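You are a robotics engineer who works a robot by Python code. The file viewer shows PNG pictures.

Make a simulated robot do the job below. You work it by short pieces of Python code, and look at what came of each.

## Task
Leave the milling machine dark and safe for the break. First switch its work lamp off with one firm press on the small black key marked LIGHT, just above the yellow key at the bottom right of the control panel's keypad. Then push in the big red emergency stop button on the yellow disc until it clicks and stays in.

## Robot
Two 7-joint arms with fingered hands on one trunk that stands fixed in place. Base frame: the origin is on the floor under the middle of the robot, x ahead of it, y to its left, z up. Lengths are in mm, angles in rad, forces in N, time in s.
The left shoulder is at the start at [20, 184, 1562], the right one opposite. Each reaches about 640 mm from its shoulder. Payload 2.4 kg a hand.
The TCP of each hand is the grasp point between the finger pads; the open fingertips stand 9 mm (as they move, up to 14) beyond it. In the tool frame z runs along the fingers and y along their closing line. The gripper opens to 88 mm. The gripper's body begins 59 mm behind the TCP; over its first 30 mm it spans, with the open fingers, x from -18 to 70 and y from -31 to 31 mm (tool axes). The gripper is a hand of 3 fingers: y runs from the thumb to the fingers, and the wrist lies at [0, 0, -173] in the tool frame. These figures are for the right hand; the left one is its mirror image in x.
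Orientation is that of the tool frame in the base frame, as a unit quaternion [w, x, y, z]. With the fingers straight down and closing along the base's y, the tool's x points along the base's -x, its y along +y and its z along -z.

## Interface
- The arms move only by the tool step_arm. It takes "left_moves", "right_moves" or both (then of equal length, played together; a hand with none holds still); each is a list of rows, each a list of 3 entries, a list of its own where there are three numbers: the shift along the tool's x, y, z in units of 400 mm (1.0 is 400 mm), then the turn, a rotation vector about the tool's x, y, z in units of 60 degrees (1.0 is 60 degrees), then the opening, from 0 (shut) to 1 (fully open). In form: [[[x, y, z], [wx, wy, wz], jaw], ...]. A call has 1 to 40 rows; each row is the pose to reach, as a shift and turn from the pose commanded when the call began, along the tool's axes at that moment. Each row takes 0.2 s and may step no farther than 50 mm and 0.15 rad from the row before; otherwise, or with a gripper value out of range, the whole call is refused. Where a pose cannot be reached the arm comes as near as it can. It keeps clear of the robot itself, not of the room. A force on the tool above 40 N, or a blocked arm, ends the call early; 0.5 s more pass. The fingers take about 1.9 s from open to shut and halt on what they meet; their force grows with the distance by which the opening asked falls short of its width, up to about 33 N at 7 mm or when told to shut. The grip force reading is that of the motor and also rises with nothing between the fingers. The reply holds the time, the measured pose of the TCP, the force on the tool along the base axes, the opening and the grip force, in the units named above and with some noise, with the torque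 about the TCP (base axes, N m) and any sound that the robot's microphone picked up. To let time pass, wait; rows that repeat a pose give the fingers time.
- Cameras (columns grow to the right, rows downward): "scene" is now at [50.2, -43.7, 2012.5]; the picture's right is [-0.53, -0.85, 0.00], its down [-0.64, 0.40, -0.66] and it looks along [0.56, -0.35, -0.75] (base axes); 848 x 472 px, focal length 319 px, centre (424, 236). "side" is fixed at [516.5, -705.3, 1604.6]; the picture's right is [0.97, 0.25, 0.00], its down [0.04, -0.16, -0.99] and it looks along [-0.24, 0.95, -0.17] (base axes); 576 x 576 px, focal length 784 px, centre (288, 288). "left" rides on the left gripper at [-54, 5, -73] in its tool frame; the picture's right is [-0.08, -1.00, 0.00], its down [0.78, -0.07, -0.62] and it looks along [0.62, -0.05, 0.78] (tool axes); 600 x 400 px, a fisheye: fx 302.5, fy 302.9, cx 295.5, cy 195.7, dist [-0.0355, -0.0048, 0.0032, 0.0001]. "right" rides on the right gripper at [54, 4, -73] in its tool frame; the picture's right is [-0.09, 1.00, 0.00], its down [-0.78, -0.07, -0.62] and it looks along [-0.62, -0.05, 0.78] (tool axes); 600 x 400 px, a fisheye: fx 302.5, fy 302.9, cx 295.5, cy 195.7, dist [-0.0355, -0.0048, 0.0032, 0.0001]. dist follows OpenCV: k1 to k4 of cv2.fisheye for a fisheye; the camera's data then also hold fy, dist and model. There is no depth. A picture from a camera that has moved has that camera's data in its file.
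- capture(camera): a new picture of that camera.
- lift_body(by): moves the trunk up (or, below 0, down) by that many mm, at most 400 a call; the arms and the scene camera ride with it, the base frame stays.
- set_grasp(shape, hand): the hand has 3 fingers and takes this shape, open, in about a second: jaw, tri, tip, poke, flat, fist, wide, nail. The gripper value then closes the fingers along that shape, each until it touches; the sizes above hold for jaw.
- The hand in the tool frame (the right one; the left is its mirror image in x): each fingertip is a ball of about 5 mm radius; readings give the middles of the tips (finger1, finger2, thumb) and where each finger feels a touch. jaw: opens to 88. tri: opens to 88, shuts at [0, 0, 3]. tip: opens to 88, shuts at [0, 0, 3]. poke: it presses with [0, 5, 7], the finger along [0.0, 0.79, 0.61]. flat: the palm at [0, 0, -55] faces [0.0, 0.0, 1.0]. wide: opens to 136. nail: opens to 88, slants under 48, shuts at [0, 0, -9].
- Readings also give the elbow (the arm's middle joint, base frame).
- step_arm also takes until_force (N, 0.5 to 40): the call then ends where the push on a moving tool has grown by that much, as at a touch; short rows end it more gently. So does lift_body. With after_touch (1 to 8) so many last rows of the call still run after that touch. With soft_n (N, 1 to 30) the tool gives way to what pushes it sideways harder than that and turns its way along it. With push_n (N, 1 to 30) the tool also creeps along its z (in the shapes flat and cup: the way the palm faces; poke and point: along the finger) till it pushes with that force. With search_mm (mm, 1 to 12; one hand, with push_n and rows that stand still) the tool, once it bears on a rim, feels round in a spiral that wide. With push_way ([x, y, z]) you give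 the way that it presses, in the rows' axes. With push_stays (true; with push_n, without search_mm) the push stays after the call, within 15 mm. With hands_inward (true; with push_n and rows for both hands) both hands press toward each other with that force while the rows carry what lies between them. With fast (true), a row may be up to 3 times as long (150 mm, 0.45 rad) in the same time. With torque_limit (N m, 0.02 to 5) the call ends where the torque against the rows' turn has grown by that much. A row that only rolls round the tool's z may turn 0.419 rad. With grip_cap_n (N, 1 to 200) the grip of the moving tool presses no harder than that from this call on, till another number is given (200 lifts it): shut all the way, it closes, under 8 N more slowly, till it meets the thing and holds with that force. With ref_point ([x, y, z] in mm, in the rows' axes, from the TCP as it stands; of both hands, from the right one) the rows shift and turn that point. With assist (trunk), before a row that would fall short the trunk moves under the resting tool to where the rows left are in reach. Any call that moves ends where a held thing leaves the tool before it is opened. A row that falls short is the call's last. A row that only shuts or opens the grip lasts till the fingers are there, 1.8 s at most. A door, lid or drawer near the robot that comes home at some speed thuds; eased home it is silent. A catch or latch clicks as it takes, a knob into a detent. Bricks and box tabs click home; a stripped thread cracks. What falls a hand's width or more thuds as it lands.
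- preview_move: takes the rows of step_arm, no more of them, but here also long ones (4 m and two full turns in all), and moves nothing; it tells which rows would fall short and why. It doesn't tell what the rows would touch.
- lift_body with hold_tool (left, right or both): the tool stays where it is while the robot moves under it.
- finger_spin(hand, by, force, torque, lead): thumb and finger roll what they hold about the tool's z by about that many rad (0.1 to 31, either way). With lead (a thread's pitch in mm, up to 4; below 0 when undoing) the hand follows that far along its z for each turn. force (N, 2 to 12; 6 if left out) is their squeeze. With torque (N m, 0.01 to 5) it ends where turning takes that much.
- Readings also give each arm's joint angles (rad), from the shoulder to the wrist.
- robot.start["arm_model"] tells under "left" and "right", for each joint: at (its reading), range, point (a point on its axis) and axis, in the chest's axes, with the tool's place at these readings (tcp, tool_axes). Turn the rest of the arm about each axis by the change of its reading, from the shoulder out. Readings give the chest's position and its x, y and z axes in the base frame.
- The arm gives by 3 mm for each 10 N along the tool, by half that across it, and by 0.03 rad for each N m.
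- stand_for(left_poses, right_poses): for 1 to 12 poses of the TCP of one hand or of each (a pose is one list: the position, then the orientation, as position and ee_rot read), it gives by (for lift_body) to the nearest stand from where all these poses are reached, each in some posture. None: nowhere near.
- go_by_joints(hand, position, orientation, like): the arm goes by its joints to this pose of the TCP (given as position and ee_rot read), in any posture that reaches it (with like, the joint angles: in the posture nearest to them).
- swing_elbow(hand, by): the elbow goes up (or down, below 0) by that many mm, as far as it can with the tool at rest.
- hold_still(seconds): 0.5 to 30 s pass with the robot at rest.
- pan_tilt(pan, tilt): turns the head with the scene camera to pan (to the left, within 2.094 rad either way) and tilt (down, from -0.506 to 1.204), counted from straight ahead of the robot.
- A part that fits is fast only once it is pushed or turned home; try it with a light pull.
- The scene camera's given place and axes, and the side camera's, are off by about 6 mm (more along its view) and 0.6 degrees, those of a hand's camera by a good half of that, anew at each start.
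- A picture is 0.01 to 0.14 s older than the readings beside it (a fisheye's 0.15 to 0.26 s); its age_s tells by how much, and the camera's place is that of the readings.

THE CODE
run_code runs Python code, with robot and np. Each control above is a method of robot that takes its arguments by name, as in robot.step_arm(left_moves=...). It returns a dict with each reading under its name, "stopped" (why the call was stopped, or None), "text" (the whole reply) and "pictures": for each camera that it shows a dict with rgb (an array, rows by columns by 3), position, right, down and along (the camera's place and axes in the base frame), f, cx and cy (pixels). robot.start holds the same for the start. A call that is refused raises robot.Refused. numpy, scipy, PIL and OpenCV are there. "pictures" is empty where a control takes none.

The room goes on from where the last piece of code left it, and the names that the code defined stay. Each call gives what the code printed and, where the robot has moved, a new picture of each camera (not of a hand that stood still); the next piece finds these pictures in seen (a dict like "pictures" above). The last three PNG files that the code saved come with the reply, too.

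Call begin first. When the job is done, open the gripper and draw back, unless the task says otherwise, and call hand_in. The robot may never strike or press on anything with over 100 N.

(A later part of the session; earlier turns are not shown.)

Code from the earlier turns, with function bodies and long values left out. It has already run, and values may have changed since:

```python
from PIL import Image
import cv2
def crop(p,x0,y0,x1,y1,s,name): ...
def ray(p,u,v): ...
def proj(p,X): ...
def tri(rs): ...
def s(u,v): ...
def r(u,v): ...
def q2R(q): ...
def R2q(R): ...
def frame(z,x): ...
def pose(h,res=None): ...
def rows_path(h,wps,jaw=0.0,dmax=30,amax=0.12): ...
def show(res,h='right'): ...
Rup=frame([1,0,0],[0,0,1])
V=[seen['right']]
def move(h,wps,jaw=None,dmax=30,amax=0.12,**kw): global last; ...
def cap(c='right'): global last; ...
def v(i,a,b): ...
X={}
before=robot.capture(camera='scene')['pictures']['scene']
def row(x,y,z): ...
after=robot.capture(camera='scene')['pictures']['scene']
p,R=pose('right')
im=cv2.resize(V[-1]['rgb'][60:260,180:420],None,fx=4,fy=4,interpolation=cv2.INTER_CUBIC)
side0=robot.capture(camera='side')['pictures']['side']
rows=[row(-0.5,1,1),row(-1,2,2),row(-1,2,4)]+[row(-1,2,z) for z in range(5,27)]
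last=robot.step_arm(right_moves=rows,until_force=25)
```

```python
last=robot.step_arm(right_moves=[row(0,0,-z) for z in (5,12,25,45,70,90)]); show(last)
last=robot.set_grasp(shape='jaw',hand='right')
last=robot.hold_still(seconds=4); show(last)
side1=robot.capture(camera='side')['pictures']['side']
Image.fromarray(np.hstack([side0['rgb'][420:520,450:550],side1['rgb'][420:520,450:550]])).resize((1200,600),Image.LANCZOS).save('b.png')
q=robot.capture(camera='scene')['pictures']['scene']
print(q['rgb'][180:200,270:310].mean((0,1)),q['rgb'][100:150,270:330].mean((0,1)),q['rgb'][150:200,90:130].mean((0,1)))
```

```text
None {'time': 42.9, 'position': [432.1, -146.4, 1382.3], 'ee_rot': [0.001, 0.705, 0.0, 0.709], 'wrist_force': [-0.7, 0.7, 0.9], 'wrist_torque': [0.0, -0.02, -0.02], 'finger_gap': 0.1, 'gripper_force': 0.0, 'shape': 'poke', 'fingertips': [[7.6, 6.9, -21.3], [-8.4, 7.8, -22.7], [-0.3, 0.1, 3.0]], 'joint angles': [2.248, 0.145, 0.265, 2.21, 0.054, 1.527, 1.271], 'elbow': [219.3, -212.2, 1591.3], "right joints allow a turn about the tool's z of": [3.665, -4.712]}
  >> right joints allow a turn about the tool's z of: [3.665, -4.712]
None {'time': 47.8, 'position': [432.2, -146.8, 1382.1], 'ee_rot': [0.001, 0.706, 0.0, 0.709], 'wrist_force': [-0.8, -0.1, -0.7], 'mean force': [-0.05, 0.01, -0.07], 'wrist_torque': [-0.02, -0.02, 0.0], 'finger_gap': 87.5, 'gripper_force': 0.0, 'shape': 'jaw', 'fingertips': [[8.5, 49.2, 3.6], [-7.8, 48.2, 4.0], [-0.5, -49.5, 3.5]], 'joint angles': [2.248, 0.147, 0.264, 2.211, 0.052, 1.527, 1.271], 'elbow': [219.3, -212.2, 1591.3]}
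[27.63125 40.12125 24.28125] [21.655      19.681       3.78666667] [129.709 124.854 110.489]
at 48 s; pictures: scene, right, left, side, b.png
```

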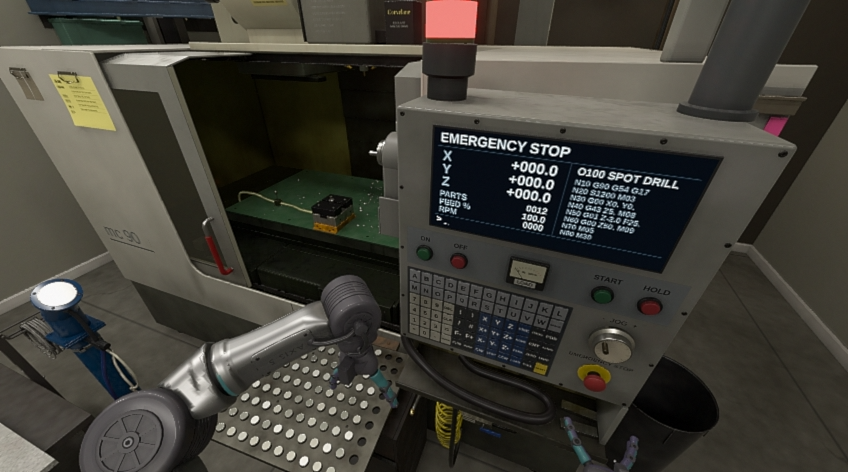

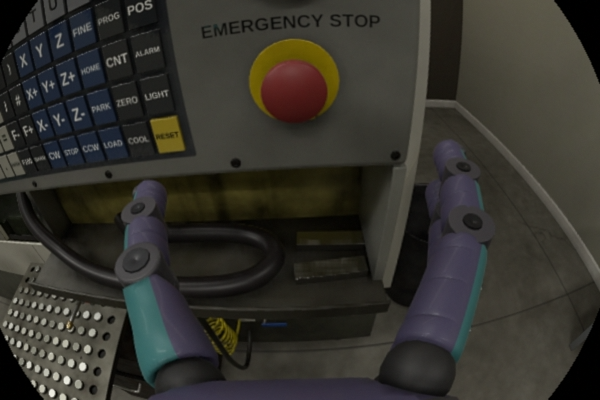

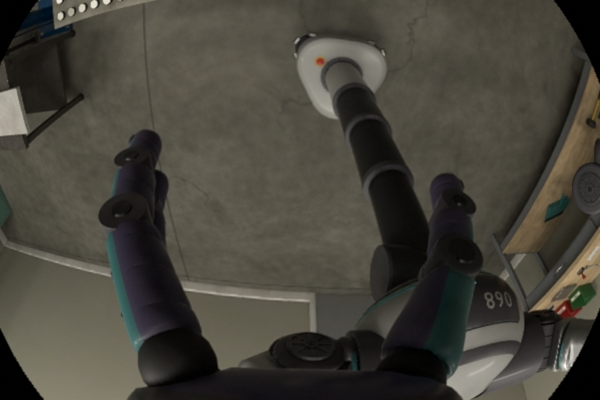

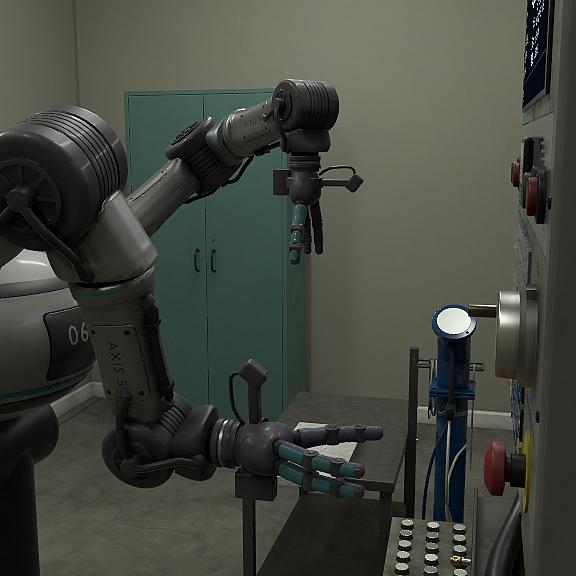

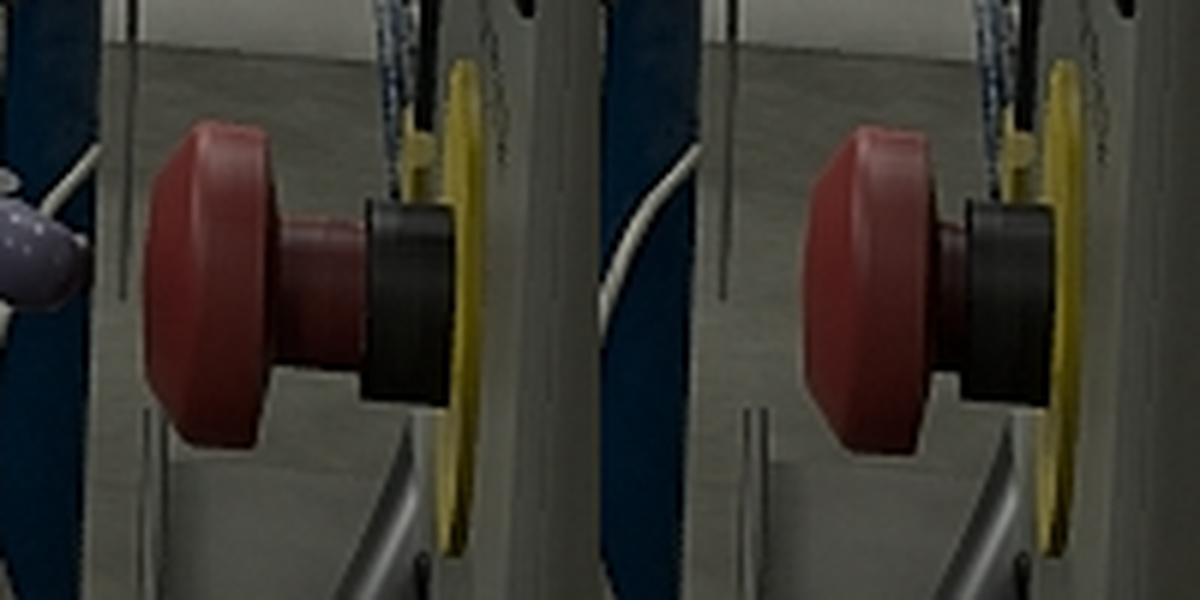

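```python
move('right',[([390,-220,1385],Rup)],jaw=1.0,dmax=20)
last=robot.hold_still(seconds=1)
```

```text
None {'time': 49.1, 'position': [390.0, -219.5, 1382.1], 'ee_rot': [0.002, 0.708, 0.002, 0.706], 'wrist_force': [0.6, 0.7, -0.1], 'wrist_torque': [0.0, -0.03, 0.04], 'finger_gap': 87.5, 'gripper_force': 0.1, 'shape': 'jaw', 'fingertips': [[8.5, 49.2, 3.6], [-7.8, 48.2, 4.0], [-0.5, -49.5, 3.5]], 'joint angles': [2.347, 0.305, -0.042, 2.412, -0.244, 1.616, 1.367], 'elbow': [199.8, -256.3, 1604.0], "right joints allow a turn about the tool's z of": [2.618, -5.061]}
  >> right joints allow a turn about the tool's z of: [2.618, -5.061]
at 50 s; pictures: scene, right, side
```

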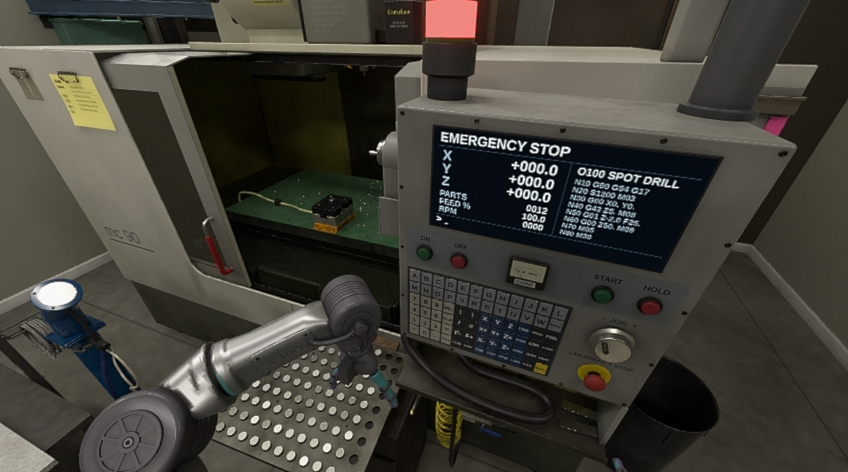

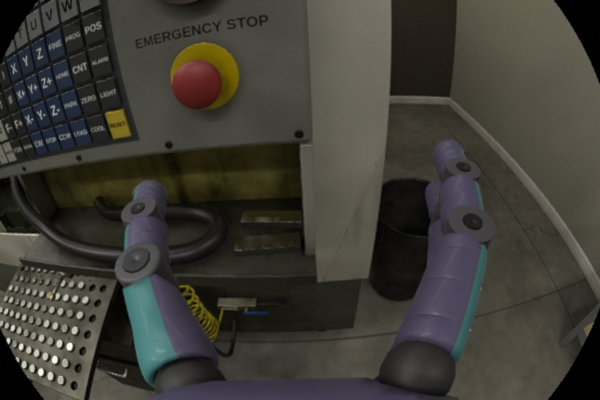

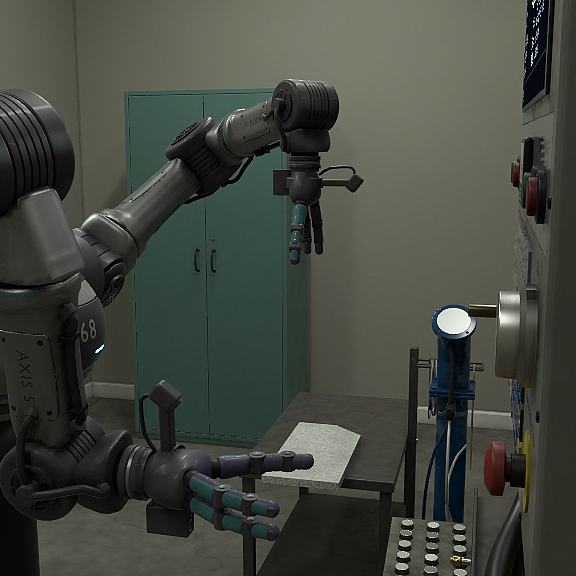

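Request:
hand_in()

```text
Handed in.
```

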